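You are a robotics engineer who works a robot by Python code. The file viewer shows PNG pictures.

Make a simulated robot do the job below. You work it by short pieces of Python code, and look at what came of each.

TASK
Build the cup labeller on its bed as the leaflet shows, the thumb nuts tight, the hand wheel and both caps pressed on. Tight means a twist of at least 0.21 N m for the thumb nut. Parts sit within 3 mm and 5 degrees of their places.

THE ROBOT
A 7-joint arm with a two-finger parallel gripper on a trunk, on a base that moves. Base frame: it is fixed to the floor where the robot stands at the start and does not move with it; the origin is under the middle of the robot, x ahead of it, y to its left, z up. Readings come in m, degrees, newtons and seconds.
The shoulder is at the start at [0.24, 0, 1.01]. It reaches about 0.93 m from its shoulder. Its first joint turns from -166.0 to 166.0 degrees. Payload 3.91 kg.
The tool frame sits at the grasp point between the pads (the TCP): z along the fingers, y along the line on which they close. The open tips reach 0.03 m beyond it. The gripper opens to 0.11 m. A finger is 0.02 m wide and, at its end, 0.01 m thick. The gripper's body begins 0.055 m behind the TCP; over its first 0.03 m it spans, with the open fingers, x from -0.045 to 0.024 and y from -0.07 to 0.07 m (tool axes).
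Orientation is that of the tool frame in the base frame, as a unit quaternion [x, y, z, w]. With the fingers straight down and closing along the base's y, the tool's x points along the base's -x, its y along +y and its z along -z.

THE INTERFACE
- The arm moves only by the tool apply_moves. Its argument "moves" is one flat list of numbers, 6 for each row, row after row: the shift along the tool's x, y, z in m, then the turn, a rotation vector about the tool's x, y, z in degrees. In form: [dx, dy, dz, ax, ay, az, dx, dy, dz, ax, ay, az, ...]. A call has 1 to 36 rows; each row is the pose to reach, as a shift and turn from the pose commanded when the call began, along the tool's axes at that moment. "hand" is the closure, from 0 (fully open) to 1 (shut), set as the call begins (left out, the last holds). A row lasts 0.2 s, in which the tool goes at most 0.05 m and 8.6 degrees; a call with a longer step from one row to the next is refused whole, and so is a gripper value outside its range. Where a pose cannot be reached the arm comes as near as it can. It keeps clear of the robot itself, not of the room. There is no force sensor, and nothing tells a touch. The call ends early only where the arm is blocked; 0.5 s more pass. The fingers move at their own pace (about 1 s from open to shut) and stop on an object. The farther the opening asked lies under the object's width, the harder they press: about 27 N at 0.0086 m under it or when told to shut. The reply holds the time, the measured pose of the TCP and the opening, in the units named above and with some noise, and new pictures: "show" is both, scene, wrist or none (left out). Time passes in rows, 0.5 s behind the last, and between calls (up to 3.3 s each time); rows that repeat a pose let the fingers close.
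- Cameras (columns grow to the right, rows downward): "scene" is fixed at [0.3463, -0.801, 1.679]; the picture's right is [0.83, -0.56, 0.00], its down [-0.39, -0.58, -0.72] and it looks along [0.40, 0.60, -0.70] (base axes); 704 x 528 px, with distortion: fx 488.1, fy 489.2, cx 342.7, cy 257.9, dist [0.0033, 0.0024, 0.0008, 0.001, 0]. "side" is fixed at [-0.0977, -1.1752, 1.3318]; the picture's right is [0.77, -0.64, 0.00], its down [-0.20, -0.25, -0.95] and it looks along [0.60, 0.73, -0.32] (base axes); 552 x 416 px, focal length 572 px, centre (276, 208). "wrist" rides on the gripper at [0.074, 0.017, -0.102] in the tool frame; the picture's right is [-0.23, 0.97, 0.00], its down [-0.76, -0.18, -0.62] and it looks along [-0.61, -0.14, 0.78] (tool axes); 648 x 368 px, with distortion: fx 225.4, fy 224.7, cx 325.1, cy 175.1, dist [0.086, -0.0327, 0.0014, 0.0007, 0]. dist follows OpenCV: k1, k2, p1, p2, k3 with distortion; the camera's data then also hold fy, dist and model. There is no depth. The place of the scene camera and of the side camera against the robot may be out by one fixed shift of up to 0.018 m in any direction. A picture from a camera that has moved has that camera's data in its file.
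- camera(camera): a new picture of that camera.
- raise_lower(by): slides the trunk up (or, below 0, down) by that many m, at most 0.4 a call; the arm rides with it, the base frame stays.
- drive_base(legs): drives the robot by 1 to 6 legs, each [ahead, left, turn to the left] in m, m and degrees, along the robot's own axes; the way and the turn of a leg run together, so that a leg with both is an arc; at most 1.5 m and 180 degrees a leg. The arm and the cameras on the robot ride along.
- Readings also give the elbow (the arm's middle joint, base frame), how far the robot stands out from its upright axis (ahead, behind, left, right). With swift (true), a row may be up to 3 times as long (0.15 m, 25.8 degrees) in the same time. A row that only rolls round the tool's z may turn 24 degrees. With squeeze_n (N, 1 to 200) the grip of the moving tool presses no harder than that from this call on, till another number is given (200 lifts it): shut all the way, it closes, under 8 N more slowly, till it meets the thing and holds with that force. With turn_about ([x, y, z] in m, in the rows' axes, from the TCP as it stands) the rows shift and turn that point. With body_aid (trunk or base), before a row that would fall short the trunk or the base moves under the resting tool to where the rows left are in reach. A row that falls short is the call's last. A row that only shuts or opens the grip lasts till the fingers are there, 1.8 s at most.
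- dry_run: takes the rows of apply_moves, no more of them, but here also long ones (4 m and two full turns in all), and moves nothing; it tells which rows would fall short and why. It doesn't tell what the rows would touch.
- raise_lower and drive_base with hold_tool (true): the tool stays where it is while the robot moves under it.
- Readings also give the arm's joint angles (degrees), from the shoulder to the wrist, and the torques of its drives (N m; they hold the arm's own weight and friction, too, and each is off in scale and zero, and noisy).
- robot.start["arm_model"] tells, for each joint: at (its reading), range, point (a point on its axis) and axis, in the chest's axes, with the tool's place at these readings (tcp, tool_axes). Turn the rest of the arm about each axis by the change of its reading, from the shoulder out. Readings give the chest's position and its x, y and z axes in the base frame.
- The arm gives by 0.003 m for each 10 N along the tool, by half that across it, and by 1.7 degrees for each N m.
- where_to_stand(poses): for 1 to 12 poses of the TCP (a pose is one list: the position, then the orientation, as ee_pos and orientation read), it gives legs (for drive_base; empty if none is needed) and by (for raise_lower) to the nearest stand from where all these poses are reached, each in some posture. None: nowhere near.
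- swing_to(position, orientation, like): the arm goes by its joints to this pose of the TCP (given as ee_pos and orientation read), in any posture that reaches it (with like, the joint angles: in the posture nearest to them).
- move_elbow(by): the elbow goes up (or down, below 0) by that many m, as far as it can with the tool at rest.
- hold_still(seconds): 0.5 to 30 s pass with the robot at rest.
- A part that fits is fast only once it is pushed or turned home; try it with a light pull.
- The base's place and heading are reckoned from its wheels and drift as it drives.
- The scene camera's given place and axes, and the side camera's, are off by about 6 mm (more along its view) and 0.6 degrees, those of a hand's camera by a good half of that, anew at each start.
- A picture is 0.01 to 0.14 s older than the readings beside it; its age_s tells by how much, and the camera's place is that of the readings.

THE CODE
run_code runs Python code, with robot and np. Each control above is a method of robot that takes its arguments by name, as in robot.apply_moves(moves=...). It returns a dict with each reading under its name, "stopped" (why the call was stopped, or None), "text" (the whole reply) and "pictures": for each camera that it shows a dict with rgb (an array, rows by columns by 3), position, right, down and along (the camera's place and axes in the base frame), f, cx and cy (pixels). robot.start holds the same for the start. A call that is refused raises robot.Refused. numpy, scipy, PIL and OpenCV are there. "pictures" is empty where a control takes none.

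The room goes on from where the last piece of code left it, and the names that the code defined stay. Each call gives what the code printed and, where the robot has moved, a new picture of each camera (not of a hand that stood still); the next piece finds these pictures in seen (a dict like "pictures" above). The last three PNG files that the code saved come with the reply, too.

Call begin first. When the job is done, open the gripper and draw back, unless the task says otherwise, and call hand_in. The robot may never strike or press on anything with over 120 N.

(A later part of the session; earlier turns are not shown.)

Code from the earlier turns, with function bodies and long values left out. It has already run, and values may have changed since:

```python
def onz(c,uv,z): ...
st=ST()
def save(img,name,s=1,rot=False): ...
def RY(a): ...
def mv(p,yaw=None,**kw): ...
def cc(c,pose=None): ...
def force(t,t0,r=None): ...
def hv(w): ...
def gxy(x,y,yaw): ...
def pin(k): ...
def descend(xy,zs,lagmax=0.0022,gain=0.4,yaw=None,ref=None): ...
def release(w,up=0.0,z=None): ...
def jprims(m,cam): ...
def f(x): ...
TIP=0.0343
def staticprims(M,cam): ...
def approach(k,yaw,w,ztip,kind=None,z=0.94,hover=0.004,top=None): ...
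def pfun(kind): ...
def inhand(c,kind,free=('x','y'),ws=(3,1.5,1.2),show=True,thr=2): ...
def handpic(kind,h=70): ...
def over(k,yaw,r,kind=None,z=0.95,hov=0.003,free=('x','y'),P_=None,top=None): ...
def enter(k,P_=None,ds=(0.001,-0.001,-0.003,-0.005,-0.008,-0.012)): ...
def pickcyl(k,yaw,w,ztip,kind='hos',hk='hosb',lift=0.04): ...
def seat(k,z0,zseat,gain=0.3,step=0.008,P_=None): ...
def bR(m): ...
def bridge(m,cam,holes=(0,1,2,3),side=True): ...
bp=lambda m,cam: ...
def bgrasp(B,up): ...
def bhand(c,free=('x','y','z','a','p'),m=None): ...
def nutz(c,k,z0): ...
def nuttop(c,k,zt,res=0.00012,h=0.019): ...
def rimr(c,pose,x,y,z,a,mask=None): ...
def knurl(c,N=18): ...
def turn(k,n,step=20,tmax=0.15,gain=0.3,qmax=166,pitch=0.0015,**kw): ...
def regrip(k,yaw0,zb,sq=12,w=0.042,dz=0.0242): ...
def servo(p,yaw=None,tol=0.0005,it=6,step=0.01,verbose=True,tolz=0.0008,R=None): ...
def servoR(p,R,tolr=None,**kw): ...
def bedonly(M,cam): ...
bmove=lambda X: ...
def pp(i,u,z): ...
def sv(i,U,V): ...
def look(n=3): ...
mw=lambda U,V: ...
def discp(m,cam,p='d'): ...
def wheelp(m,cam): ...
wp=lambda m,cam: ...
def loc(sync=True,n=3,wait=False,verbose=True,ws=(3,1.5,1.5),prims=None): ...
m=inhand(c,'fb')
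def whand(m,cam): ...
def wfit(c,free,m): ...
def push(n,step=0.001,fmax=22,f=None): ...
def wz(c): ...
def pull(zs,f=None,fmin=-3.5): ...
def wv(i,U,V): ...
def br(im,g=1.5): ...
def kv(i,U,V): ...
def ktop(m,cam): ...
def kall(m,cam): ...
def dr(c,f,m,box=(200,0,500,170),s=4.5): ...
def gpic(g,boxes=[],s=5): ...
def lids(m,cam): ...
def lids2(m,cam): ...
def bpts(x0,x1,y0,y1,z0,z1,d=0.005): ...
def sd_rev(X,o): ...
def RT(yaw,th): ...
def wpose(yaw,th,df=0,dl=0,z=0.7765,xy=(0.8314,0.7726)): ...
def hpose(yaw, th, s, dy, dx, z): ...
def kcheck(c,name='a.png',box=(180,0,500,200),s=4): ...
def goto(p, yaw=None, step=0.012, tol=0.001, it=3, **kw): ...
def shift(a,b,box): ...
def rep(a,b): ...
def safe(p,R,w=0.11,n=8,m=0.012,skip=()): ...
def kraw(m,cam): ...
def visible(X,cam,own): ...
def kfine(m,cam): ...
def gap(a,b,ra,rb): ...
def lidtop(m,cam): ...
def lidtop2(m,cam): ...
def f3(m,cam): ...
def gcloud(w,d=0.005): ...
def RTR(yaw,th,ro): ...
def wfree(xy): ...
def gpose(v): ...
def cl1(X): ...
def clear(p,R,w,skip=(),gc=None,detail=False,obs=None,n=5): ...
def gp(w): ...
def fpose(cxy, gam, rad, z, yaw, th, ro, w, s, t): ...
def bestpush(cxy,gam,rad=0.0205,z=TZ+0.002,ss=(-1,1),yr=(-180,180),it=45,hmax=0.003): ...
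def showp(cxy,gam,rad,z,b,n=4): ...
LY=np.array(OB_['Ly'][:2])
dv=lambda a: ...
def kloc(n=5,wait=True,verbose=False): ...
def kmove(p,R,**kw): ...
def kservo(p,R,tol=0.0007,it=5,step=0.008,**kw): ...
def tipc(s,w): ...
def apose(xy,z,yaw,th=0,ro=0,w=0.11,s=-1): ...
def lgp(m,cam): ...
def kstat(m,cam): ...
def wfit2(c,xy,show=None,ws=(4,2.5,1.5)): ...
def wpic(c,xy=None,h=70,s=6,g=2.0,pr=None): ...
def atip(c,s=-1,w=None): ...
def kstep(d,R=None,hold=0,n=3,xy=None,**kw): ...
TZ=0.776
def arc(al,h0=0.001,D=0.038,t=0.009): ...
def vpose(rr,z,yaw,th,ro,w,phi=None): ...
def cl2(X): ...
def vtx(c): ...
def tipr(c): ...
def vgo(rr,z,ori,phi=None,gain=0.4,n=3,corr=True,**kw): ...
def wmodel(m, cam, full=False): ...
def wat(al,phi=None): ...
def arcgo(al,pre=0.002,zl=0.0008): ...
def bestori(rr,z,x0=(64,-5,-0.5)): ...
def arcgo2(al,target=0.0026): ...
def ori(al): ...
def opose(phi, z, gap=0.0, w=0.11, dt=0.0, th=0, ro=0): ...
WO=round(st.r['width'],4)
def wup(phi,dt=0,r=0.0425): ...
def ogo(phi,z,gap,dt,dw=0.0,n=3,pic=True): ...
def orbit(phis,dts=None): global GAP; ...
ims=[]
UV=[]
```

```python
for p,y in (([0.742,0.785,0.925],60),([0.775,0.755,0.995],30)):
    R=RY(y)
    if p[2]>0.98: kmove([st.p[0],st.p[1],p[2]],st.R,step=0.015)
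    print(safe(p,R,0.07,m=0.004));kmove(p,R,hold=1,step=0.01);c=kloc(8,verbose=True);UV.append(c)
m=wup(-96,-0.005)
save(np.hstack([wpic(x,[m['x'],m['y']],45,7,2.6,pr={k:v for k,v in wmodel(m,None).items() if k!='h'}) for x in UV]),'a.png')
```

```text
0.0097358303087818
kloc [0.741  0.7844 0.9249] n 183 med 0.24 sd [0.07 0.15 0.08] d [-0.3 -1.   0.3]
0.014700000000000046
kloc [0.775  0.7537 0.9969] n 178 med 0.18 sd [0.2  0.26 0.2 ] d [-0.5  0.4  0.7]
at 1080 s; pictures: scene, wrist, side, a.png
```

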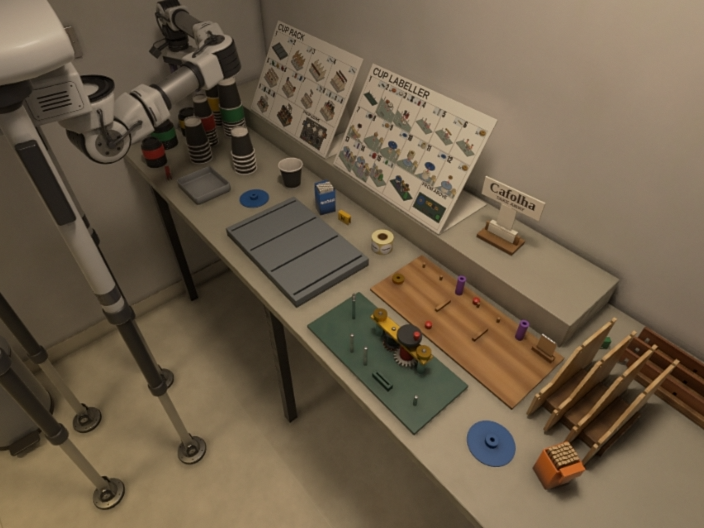

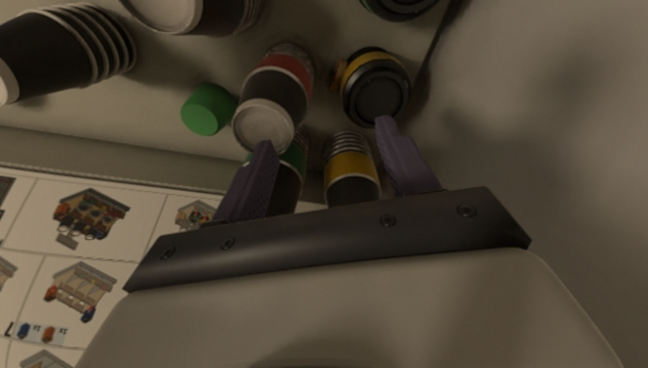

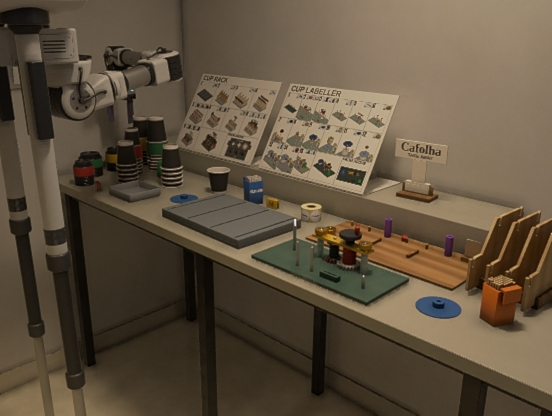

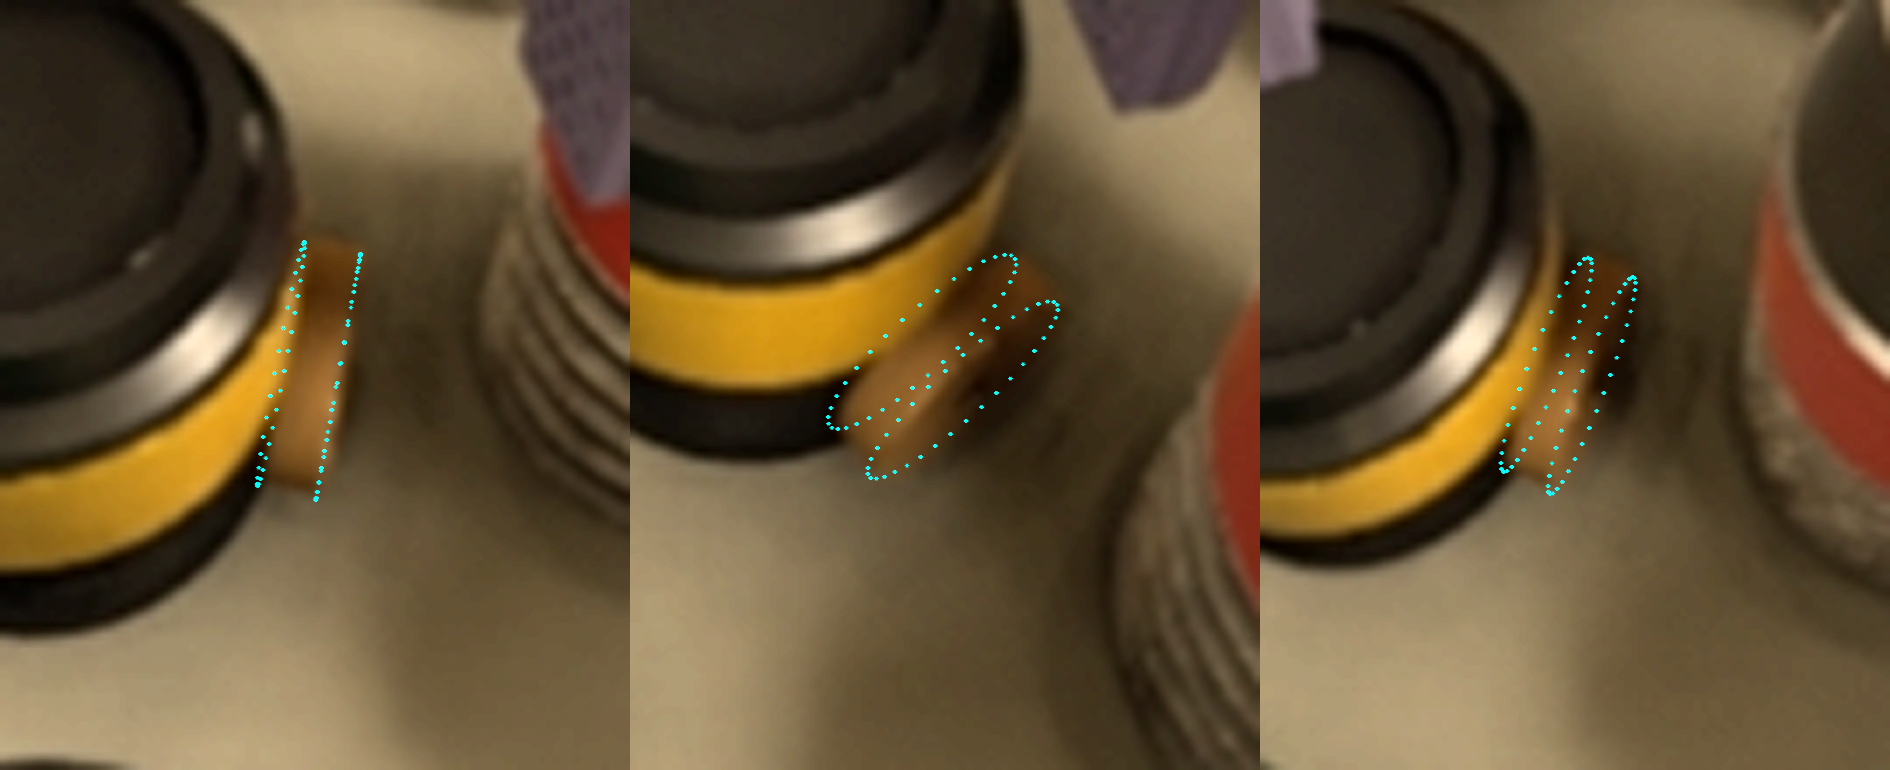

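```python
def tpose(t,r,z,w,yaw=-2,phi=-96):
    R=RY(yaw);q=R@np.array([0.0016,-w/2,0.0343]);return np.r_[LY+r*dv(phi)+t*dv(phi-90),z]-q,R
WO=0.085
for t in (-0.014,0,0.018,0.03): print(t,clear(*tpose(t,0.042,TZ+0.037,WO),WO,detail=True))
p,R=tpose(-0.014,0.0425,TZ+0.10,WO)
safe([p[0],p[1],0.995],R,WO,m=0.004);kmove([p[0],p[1],0.995],R,hand=hv(WO),step=0.012);print(safe(p,R,WO,m=0.002));c=kservo(p,R,step=0.012);WO=st.r['width'];print(WO);GCO=gcloud(WO,0.004)
def tgo(t,r,z,wt=None,n=3,phi=-96,yaw=-2):
    p,R=tpose(t,r,z,WO,yaw,phi);kmove(p,R,step=0.004);c=kloc(n,wait=False);F=force(st.r['joint torques'],st.t0);u=dv(phi);tt=dv(phi-90);e=c['tool'][0]-p;c['F']=F;c['e']=e
    Q=c['tool'][0]+c['tool'][1]@np.array([0.0016,-st.r['width']/2,0.0343]);q=Q[:2]-LY
    print('cmd t %.1f r %.1f z %.1f | is t %.1f r %.1f z %.1f | F rad %.1f along %.1f up %.1f'%(t*1e3,r*1e3,(z-TZ)*1e3,q@tt*1e3,q@u*1e3,(Q[2]-TZ)*1e3,F[:2]@u,F[:2]@tt,F[2]),'n %d med %.2f'%(c['n'],c['med']),clear(*c['tool'],WO,gc=GCO,detail=True,n=2))
    st.p=st.p+np.r_[u*np.clip(0.35*(e[:2]@u),-0.0004,0.0004),0]
    if wt is not None:
        m=wup(phi,wt,0.0433);pr=wmodel(m,None);pr.pop('h');ims.append(wpic(c,[m['x'],m['y']],60,5,2.6,pr=pr))
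    return c
for z in (0.07,0.045): c=kservo(*tpose(-0.014,0.0422,TZ+z,WO),step=0.006)
st.t0=np.array(st.r['joint torques']);ims=[]
for z in (0.041,0.039,0.0375,0.036,0.035,0.034):
    c=tgo(-0.014,0.0422,TZ+z)
    if c['F'][2]>2.2 and c['e'][2]>0.0015: break
zc=z
for t in np.arange(-0.010,0.0181,0.004): c=tgo(t,0.0422,TZ+zc,-0.007+(t+0.014)/2)
save(np.vstack([np.hstack(ims[-6:-3]),np.hstack(ims[-3:])]),'a.png')
```

```text
-0.014 f1/Ly 2.9 f-1/Ly 3.7 f1/wall 9.5 body/wall 9.7 wrist/wall 12.2
0 f-1/Ly 2.7 f1/Ly 3.9 f1/wall 6.5 body/wall 6.8 wrist/wall 9.2
0.018 f1/wall 2.7 f-1/Ly 2.8 body/wall 3.0 wrist/wall 5.4 f1/Ly 6.4
0.03 f1/wall 0.1 body/wall 0.4 wrist/wall 2.8 cam/wall 4.2 f-1/Ly 6.5
0.009947793446048236
kservo 1 err [0.1 0.1 0.3] [-0.11 -0.06 -0.18] n 159 med 0.31 sd [0.1 0.2 0.1] q7 -87.1 | f1/wall 9.8 body/wall 9.9 wrist/wall 12.1
0.0848
kservo 4 err [-0.1  0.3 -0.4] [0.06 0.08 0.28] n 120 med 0.24 sd [0.2 0.2 0.1] q7 -87.6 | f1/Ly 2.8 f-1/Ly 3.6 f1/wall 9.5
kservo 0 err [-0.4 -0.3  0.2] [-0.3   0.14  0.38] n 109 med 0.26 sd [0.1 0.2 0.1] q7 -87.7 | f1/Ly 2.0 f-1/Ly 4.3 f1/wall 9.8
cmd t -14.0 r 42.2 z 41.0 | is t -14.2 r 42.8 z 41.6 | F rad 1.9 along 0.6 up 0.8 n 97 med 0.20 f1/Ly 1.9 f-1/Ly 4.5
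cmd t -14.0 r 42.2 z 39.0 | is t -13.3 r 42.3 z 38.9 | F rad 2.6 along 0.8 up 1.9 n 96 med 0.22 f1/Ly 2.4 f-1/Ly 3.9
cmd t -14.0 r 42.2 z 37.5 | is t -13.3 r 42.3 z 37.8 | F rad 2.0 along 0.4 up 1.2 n 98 med 0.17 f1/Ly 2.4 f-1/Ly 3.9
cmd t -14.0 r 42.2 z 36.0 | is t -14.0 r 41.5 z 36.4 | F rad 2.4 along 0.6 up 1.4 n 95 med 0.19 f1/Ly 3.2 f-1/Ly 3.2
cmd t -14.0 r 42.2 z 35.0 | is t -13.6 r 41.9 z 36.5 | F rad 0.5 along -0.5 up 2.5 n 95 med 0.17 f1/Ly 2.8 f-1/Ly 3.5
cmd t -14.0 r 42.2 z 34.0 | is t -13.6 r 42.3 z 36.5 | F rad 2.6 along 0.1 up 5.3 n 95 med 0.16 f1/Ly 2.3 f-1/Ly 3.9
cmd t -10.0 r 42.2 z 34.0 | is t -10.0 r 42.1 z 37.3 | F rad 0.8 along -0.9 up 5.4 n 89 med 0.18 f1/Ly 2.8 f-1/Ly 3.4
cmd t -6.0 r 42.2 z 34.0 | is t -7.0 r 43.4 z 37.5 | F rad 1.5 along -0.3 up 7.0 n 87 med 0.17 f1/Ly 1.7 f-1/Ly 4.4
cmd t -2.0 r 42.2 z 34.0 | is t -1.8 r 43.2 z 37.7 | F rad 1.5 along 0.7 up 4.9 n 81 med 0.26 f1/Ly 2.4 f-1/Ly 3.8
cmd t 2.0 r 42.2 z 34.0 | is t 3.2 r 41.9 z 37.5 | F rad -1.1 along 0.3 up 4.4 n 74 med 0.32 f-1/Ly 2.1 f1/Ly 4.1
cmd t 6.0 r 42.2 z 34.0 | is t 6.2 r 42.1 z 37.3 | F rad -0.8 along -0.5 up 4.2 n 70 med 0.32 f-1/Ly 2.3 f1/Ly 4.1
cmd t 10.0 r 42.2 z 34.0 | is t 9.6 r 42.6 z 37.7 | F rad 1.1 along -1.1 up 5.6 n 64 med 0.30 f-1/Ly 2.5 f1/Ly 3.9
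cmd t 14.0 r 42.2 z 34.0 | is t 14.4 r 43.3 z 39.3 | F rad -0.3 along -0.4 up 6.6 n 65 med 0.25 f-1/Ly 3.5 f1/Ly 4.2
cmd t 18.0 r 42.2 z 34.0 | is t 17.7 r 42.2 z 38.5 | F rad 0.1 along -0.1 up 6.8 n 63 med 0.25 f1/wall 2.7 f-1/Ly 2.8
at 1098 s; pictures: scene, wrist, side, a.png
```

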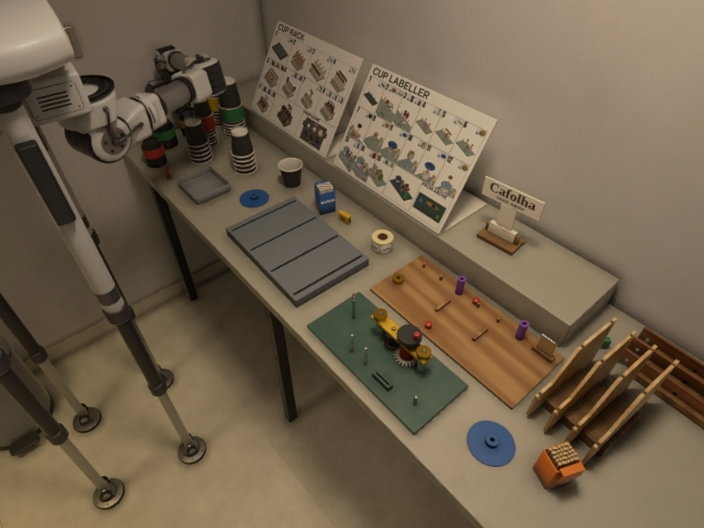

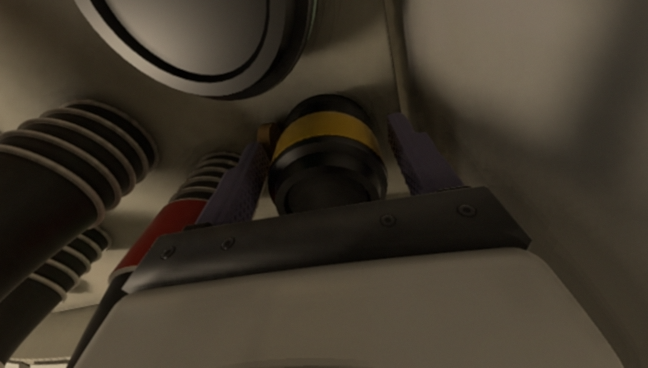

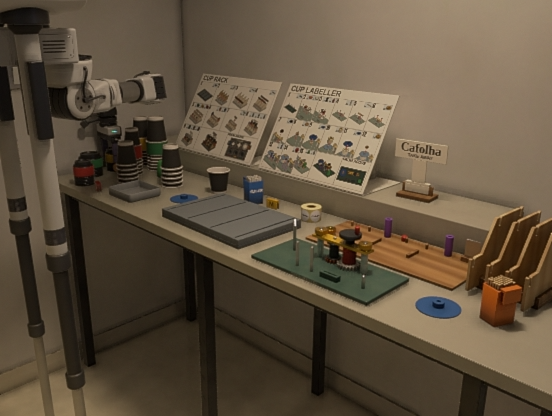

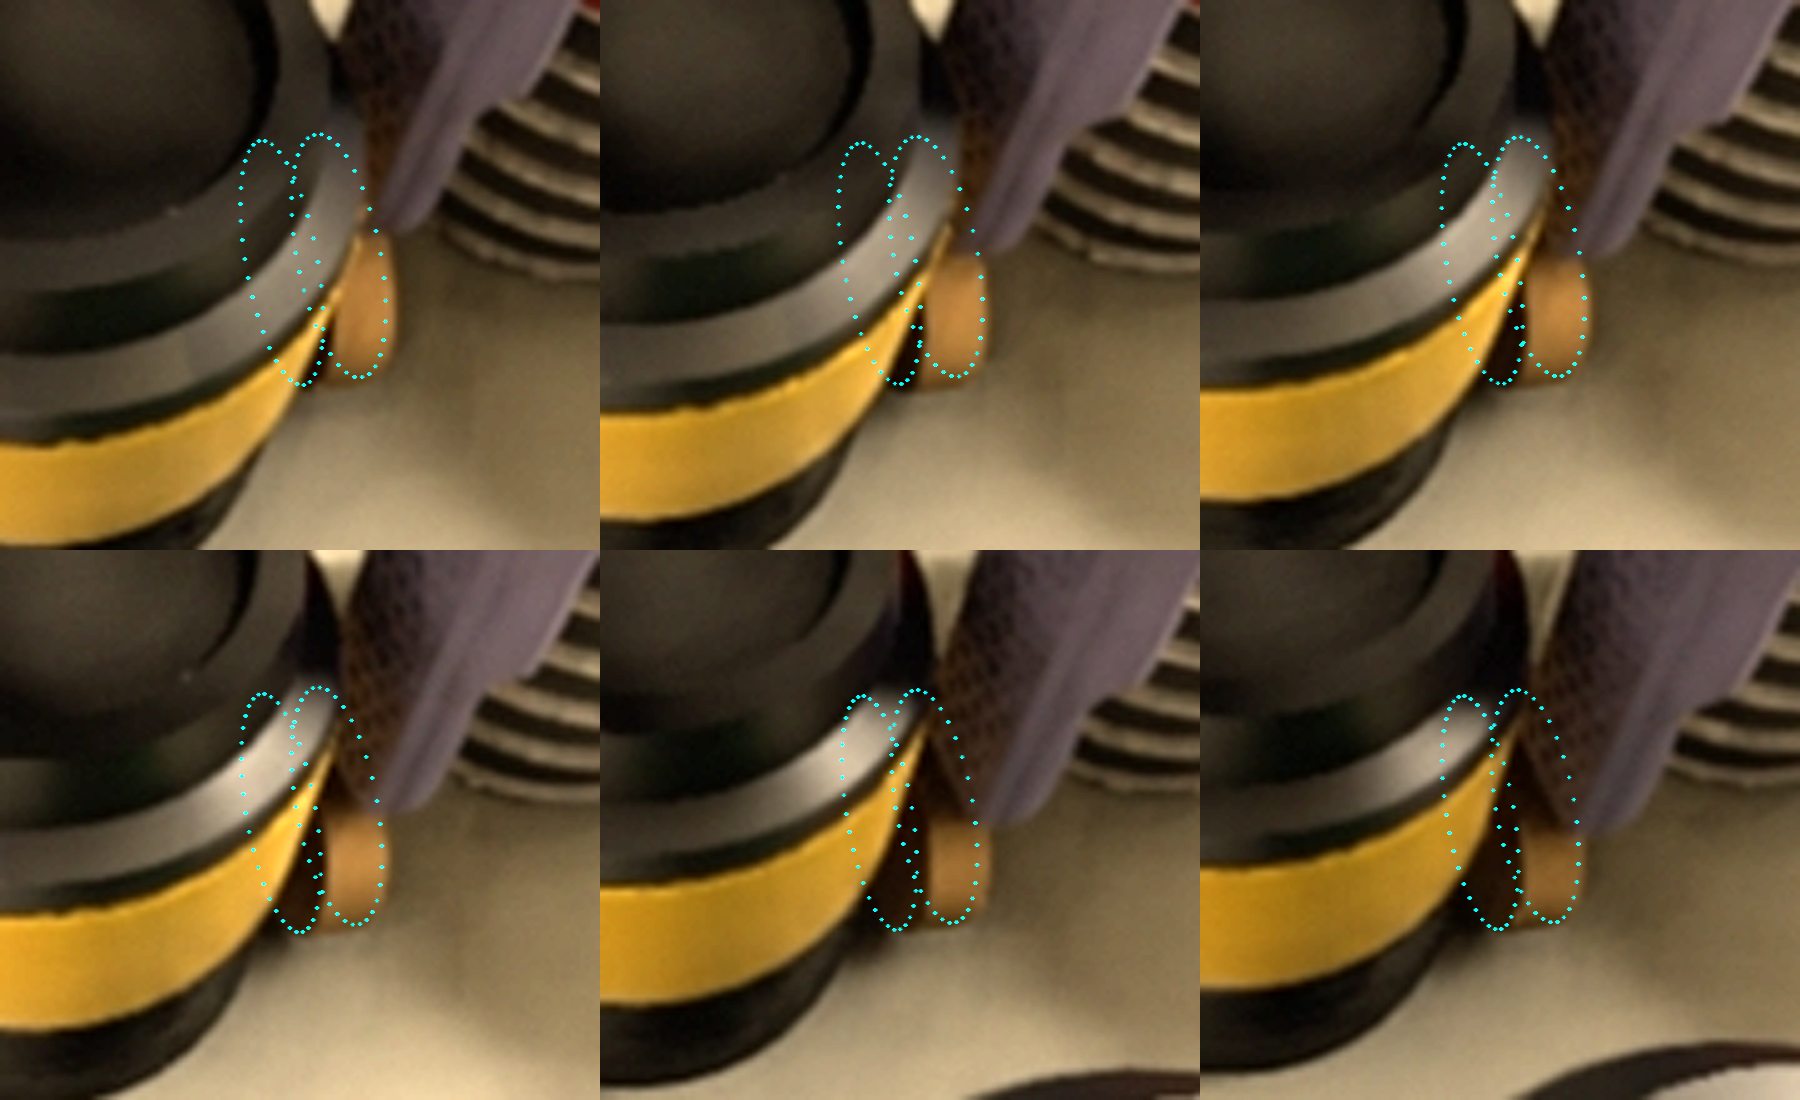

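```python
ims=[]
c=tgo(0.018,0.0422,TZ+0.0375);c=tgo(0.018,0.0422,TZ+0.043,0.010);c=tgo(0.003,0.0425,TZ+0.043);c=tgo(0.003,0.0425,TZ+0.041,0.010);st.t0=np.array(st.r['joint torques'])
for z in (0.0385,0.037,0.0355,0.0345):
    c=tgo(0.003,0.0425,TZ+z)
    if c['F'][2]>2.2 and c['e'][2]>0.0015: break
zc=z
for t in (0.007,0.011,0.015,0.019): c=tgo(t,0.0422,TZ+zc,0.010+(t-0.003)/2)
save(np.vstack([np.hstack(ims[-6:-3]),np.hstack(ims[-3:])]),'a.png')
```

```text
cmd t 18.0 r 42.2 z 37.5 | is t 18.9 r 42.0 z 39.2 | F rad -0.4 along -0.3 up 0.6 n 63 med 0.26 f1/wall 2.6 f-1/Ly 2.8
cmd t 18.0 r 42.2 z 43.0 | is t 18.7 r 41.9 z 43.8 | F rad 2.1 along 0.1 up 0.5 n 63 med 0.21 f1/wall 2.7 f-1/Ly 2.8
cmd t 3.0 r 42.5 z 43.0 | is t 3.5 r 42.2 z 43.7 | F rad 0.1 along -0.3 up 0.8 n 81 med 0.33 f-1/Ly 2.6 f1/Ly 3.7
cmd t 3.0 r 42.5 z 41.0 | is t 3.3 r 42.4 z 41.5 | F rad 2.0 along 0.4 up 1.2 n 77 med 0.27 f-1/Ly 2.8 f1/Ly 3.6
cmd t 3.0 r 42.5 z 38.5 | is t 3.4 r 42.4 z 39.7 | F rad 0.1 along 0.1 up 0.2 n 75 med 0.31 f-1/Ly 2.8 f1/Ly 3.6
cmd t 3.0 r 42.5 z 37.0 | is t 3.6 r 42.5 z 38.1 | F rad 0.8 along 0.4 up -0.2 n 75 med 0.25 f-1/Ly 2.9 f1/Ly 3.4
cmd t 3.0 r 42.5 z 35.5 | is t 3.2 r 42.6 z 37.7 | F rad -0.1 along 0.4 up 1.0 n 75 med 0.28 f-1/Ly 3.0 f1/Ly 3.3
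cmd t 3.0 r 42.5 z 34.5 | is t 2.7 r 42.9 z 37.6 | F rad -0.3 along -0.1 up 2.2 n 76 med 0.31 f1/Ly 3.0 f-1/Ly 3.4
cmd t 7.0 r 42.2 z 34.5 | is t 6.3 r 43.0 z 38.3 | F rad -0.1 along -1.3 up 4.5 n 74 med 0.24 f-1/Ly 3.1 f1/Ly 3.2
cmd t 11.0 r 42.2 z 34.5 | is t 11.2 r 42.6 z 38.8 | F rad 1.6 along -1.2 up 5.7 n 67 med 0.27 f-1/Ly 2.3 f1/wall 4.1
cmd t 15.0 r 42.2 z 34.5 | is t 15.7 r 42.9 z 38.7 | F rad -1.2 along -0.2 up 3.7 n 63 med 0.28 f-1/Ly 3.0 f1/wall 3.5
cmd t 19.0 r 42.2 z 34.5 | is t 19.4 r 43.0 z 37.9 | F rad 0.5 along -0.2 up 3.6 n 59 med 0.37 f1/wall 2.7 body/wall 2.8
at 1107 s; pictures: scene, wrist, side, a.png
```

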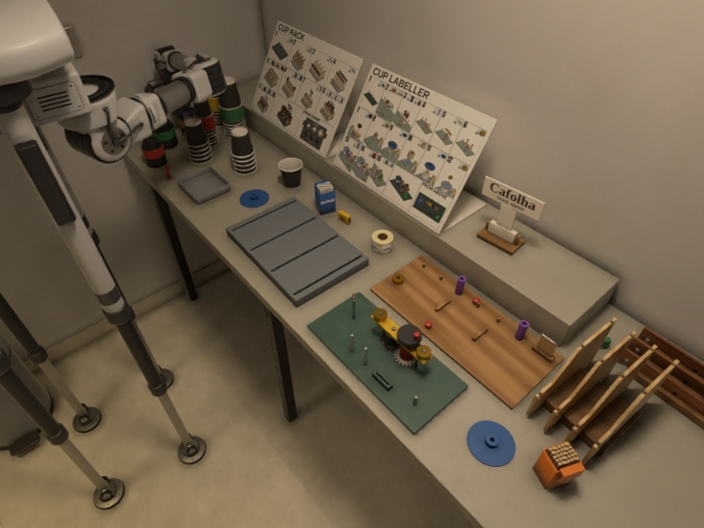

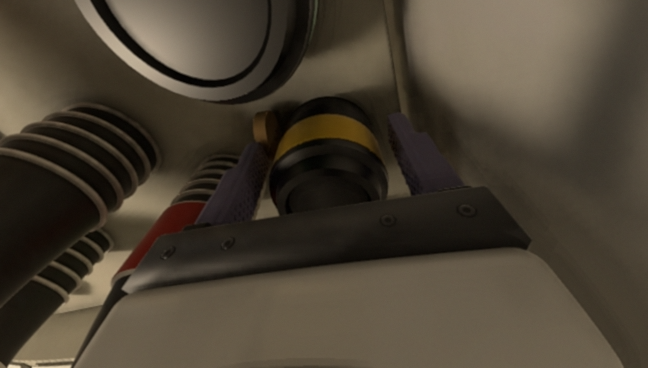

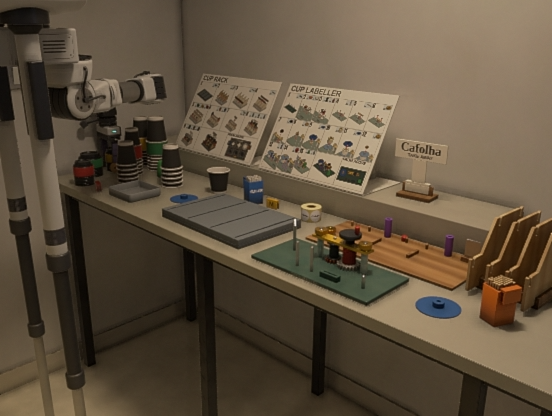

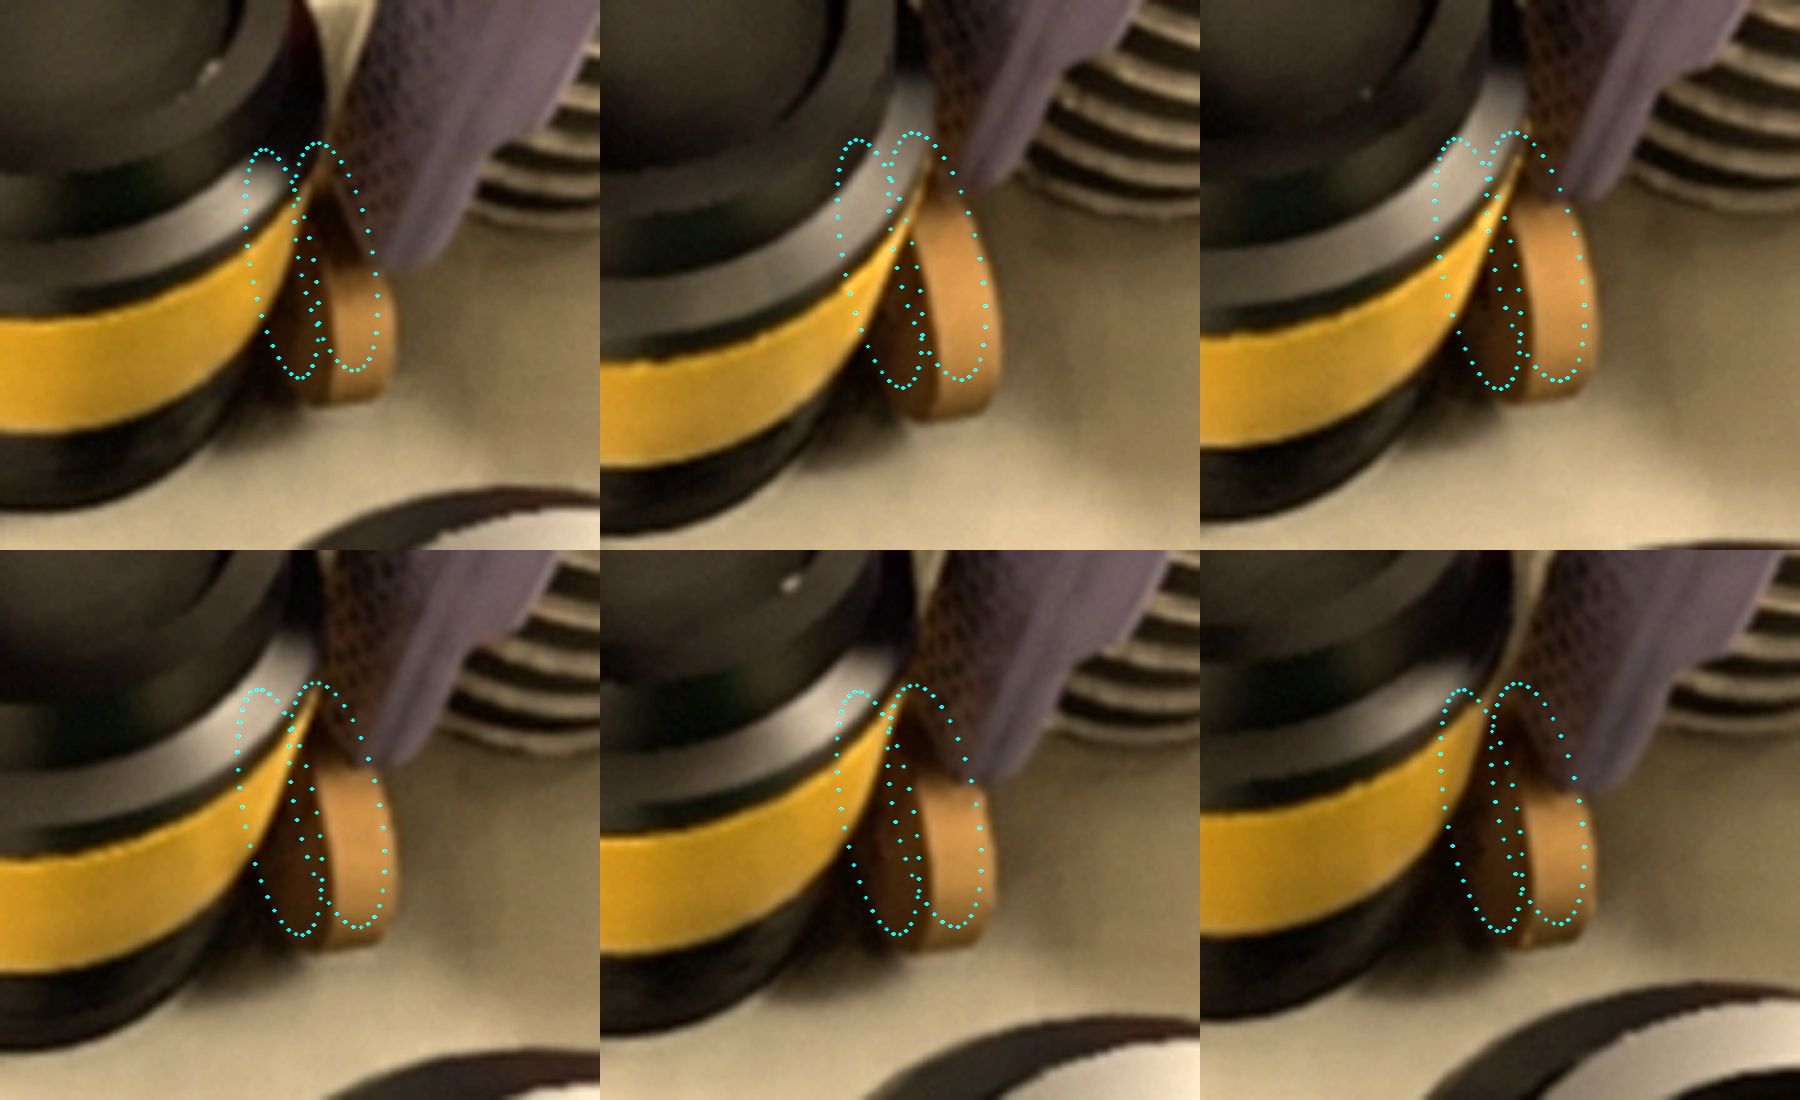

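```python
ims=[];r=0.0422
def topen(r,z):
    global WO,GCO
    kmove(st.p,st.R,hand=hv(WO+0.008),hold=2);dw=st.r['width']-WO;WO=st.r['width'];GCO=gcloud(WO,0.004);return r+dw/2
for z in (0.034,0.034,0.0325):
    r+=0.004;c=tgo(0.019,r,TZ+z,0.020);r=topen(r,z);c=tgo(0.019,r,TZ+z,0.020)
    if z<0.033: break
c=tgo(0.019,r,TZ+0.04,0.020);c=tgo(0.019,r,TZ+0.05,0.020)
save(np.vstack([np.hstack(ims[:4]),np.hstack(ims[4:8])]),'a.png',0.8)
```

```text
cmd t 19.0 r 46.2 z 34.0 | is t 20.3 r 45.7 z 38.1 | F rad -2.0 along 0.1 up 4.0 n 58 med 0.37 f1/Ly 3.8 f1/wall 5.5
cmd t 19.0 r 50.2 z 34.0 | is t 20.1 r 49.6 z 38.0 | F rad -0.2 along 1.0 up 5.7 n 56 med 0.27 f1/wall 1.5 body/wall 5.6
cmd t 19.0 r 54.3 z 34.0 | is t 20.0 r 54.8 z 37.3 | F rad 0.5 along 0.7 up 5.3 n 55 med 0.24 f1/Ly 2.8 f1/wall 6.5
cmd t 19.0 r 58.4 z 34.0 | is t 19.3 r 58.9 z 36.8 | F rad -0.0 along 0.1 up 2.6 n 53 med 0.29 f1/wall 2.7 f1/Ly 6.6
cmd t 19.0 r 62.4 z 32.5 | is t 19.4 r 60.9 z 36.1 | F rad -0.7 along 0.1 up 3.1 n 57 med 0.28 f1/wall 4.6 f1/Ly 4.6
cmd t 19.0 r 66.5 z 32.5 | is t 18.6 r 65.5 z 29.6 | F rad -2.9 along -1.1 up -0.7 n 45 med 0.32 f1/wall 1.5 f1/Ly 7.7
cmd t 19.0 r 66.5 z 40.0 | is t 18.8 r 66.7 z 40.8 | F rad -0.1 along -1.2 up -1.3 n 59 med 0.30 f1/wall 2.7 f1/Ly 6.6
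cmd t 19.0 r 66.5 z 50.0 | is t 18.8 r 66.1 z 51.0 | F rad -1.3 along -0.3 up -0.8 n 64 med 0.23 f1/wall 2.1 f1/Ly 7.3
at 1115 s; pictures: scene, wrist, side, a.png
```

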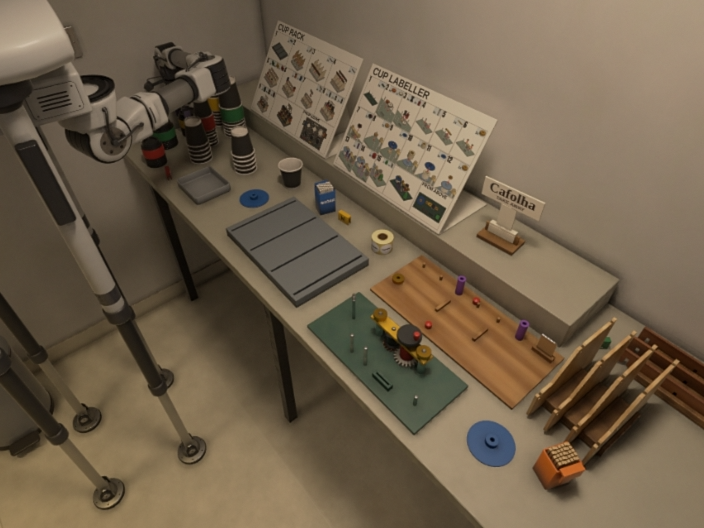

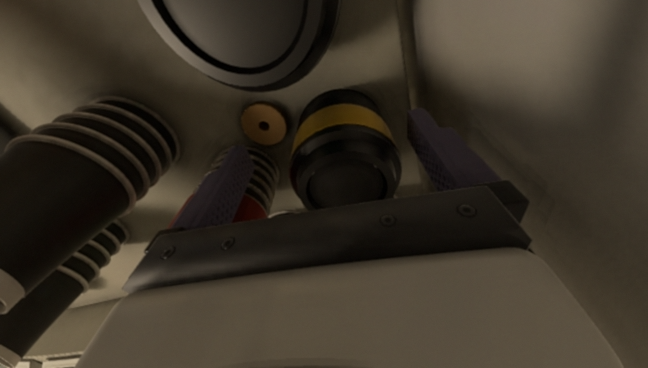

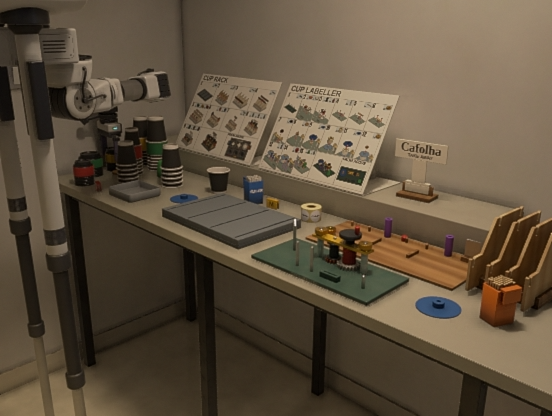

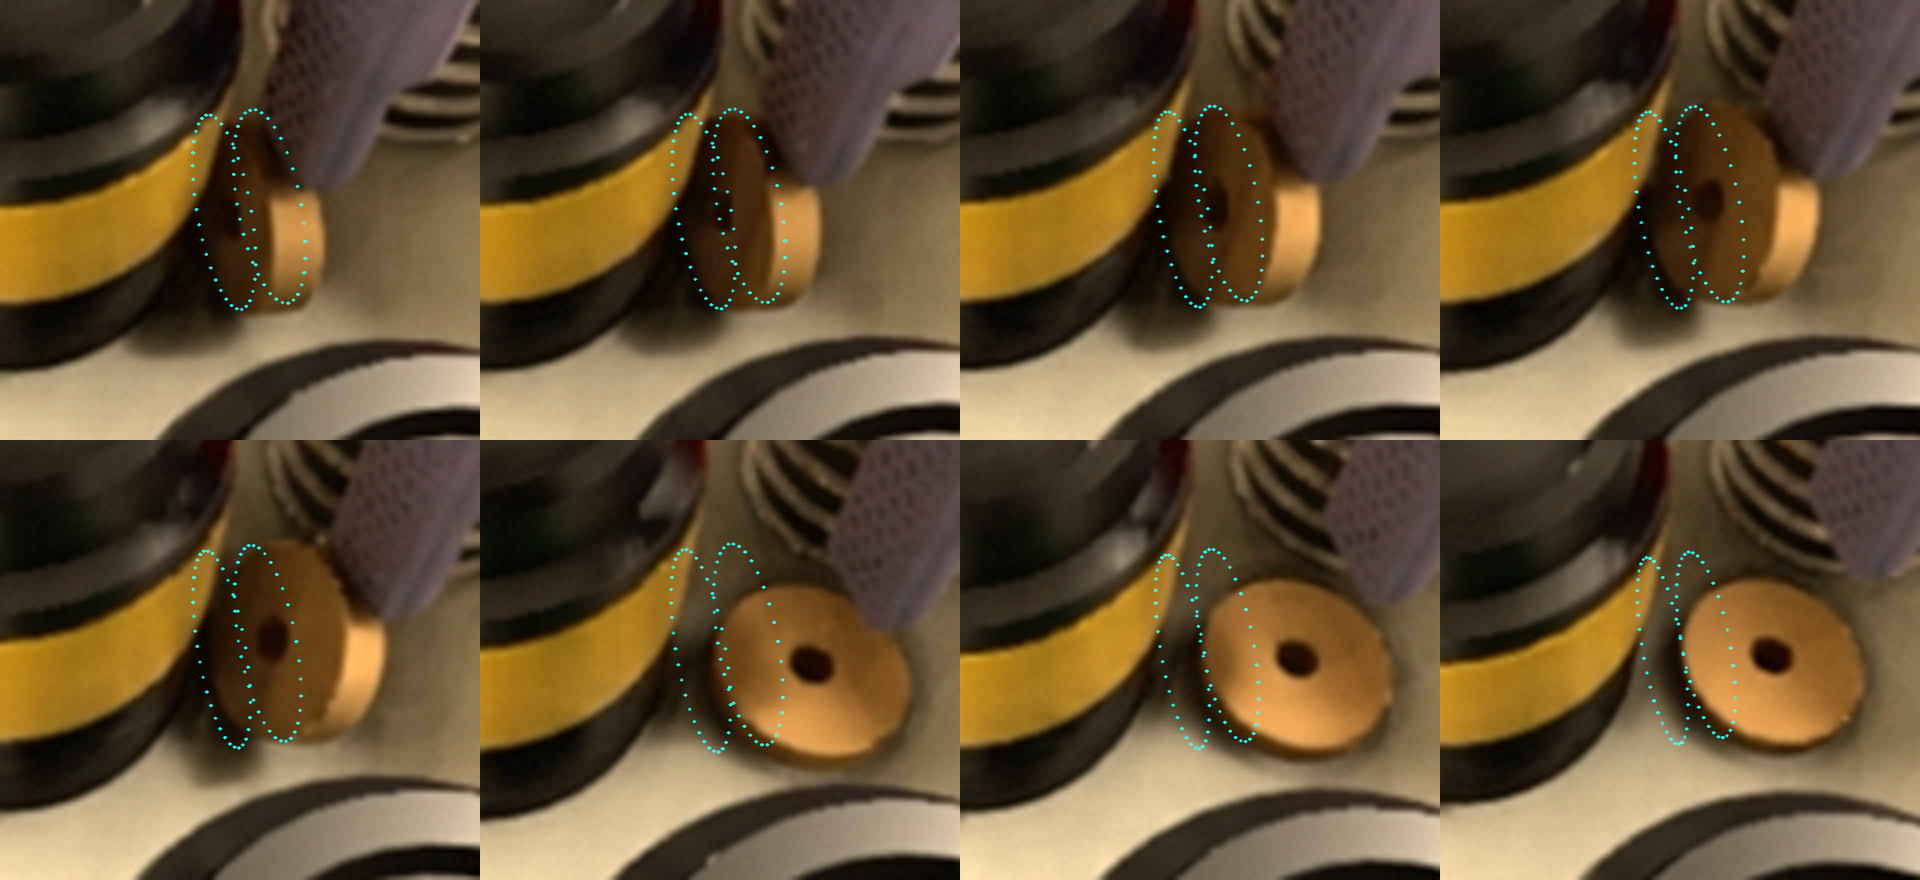

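```python
q0=onz(cc(c),(263,125),0.7845)[:2];q=wfit2(c,q0)
c=tgo(0.017,r+0.001,TZ+0.10);kmove(st.p+[0,0,0.012],st.R,hand=hv(0.06),hold=2)
c=kloc(8);WA3=wfit2(c,q)
GG=np.vstack(list(gcloud(0.05,0.006).values()))
def gclear(xy,yaw): return cl2(GG@RY(yaw).T+np.r_[gxy(*xy,yaw),TZ+0.0015+TIP])
for xy in [WA3,WA3+[-0.01,-0.01],WA3+[-0.02,-0.02],WA3+[-0.03,-0.03],WA3+[-0.04,-0.04]]:
    b=sorted([(round(gclear(xy,y)*1e3,1),y) for y in range(-250,70,5)],reverse=True)[:4];print(xy,b,clear(np.r_[gxy(*xy,b[0][1]),TZ+0.0015+TIP],RY(b[0][1]),0.05,detail=True))
```

```text
washer [0.7434 0.7507] n 48 med 0.24 r,phi from Ly 67.7 -113.3
cmd t 17.0 r 67.5 z 100.0 | is t 17.7 r 67.7 z 99.2 | F rad 1.7 along 0.2 up -1.1 n 111 med 0.16 f1/wall 3.8 f-1/Rs 11.1
washer [0.7433 0.7509] n 48 med 0.17 r,phi from Ly 67.5 -113.4
[0.7433 0.7509] [(np.float64(-5.3), -245), (np.float64(-8.2), -250), (np.float64(-9.1), -80), (np.float64(-10.7), -240)] cam/Rs -5.3 f-1/Ly -3.2 cam/S2 -3.0 wrist/Rs 0.8 body/Rs 2.8
[0.7333 0.7409] [(np.float64(-2.1), -235), (np.float64(-7.6), 10), (np.float64(-7.6), -230), (np.float64(-7.6), -240)] cam/Rs -2.1 cam/S2 -0.2 f-1/Ly 2.6 wrist/Rs 3.6 body/Rs 3.9
[0.7233 0.7309] [(np.float64(-0.2), -225), (np.float64(-3.3), -55), (np.float64(-4.1), 20), (np.float64(-4.8), -220)] cam/S2 -0.2 cam/Rs 0.9 body/Rs 8.0 wrist/Rs 9.1 body/Ly 9.7
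[0.7133 0.7209] [(np.float64(2.7), -45), (np.float64(0.5), -50), (np.float64(0.0), -40), (np.float64(-0.2), 25)] motor/Rs 2.7 body/Rs 4.7 motor/S2 13.4 wrist/Rs 13.5 body/S2 15.8
[0.7033 0.7109] [(np.float64(7.5), -35), (np.float64(4.9), -40), (np.float64(3.1), -30), (np.float64(3.0), -45)] motor/S2 7.5 body/S2 7.8 motor/Rs 9.9 body/Rs 14.3 wrist/S2 19.7
at 1119 s; pictures: scene, wrist, side
```

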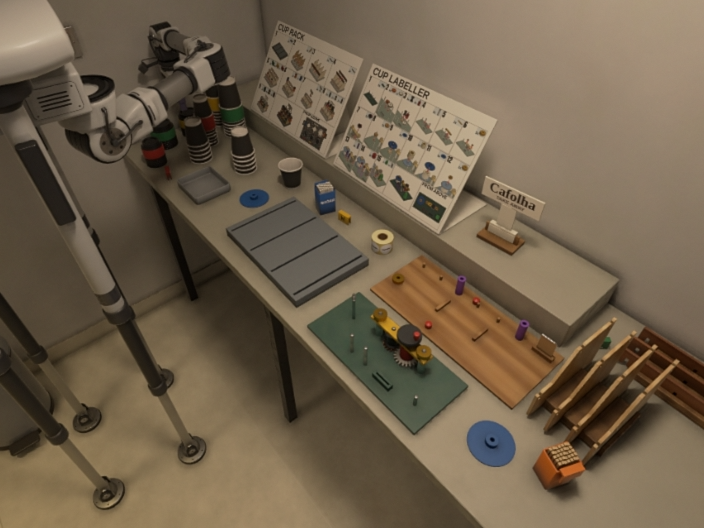

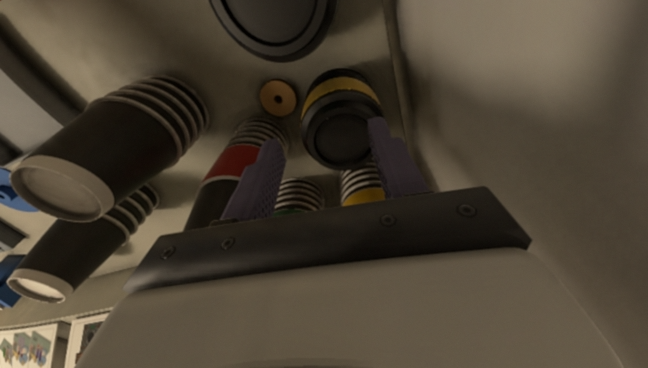

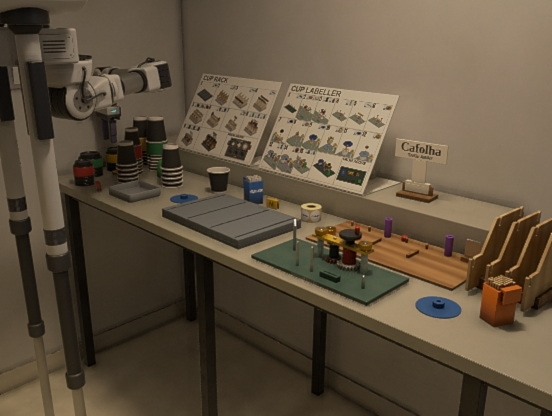

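```python
kmove([st.p[0],st.p[1],1.0],st.R,step=0.015);LV2=[]
for p,y in (([0.66,0.70,1.00],20),([0.62,0.66,0.98],50),([0.66,0.68,0.98],-60)):
    R=RY(y);print(safe(p,R,0.06,m=0.01));mv(p,y,hand=0,hold=1,quiet=True);c=kloc(6,verbose=True);LV2.append(c)
save(np.vstack([br(x['rgb'][:220][::-1,::-1],1.6) for x in LV2]),'a.png',2.2)
```

```text
0.028560873222467587
kloc [0.6601 0.7028 1.0011] n 105 med 0.25 sd [0.5  0.52 0.45] d [-0.5  0.5 -0.5]
0.05476952278920748
kloc [0.6192 0.6612 0.9806] n 62 med 0.45 sd [0.68 0.58 0.71] d [-0.8 -0.9 -0.4]
0.05215928585343428
kloc [0.6601 0.6794 0.9798] n 97 med 0.32 sd [0.22 0.21 0.24] d [ 0.5 -0.4  1.1]
at 1129 s; pictures: scene, wrist, side, a.png
```

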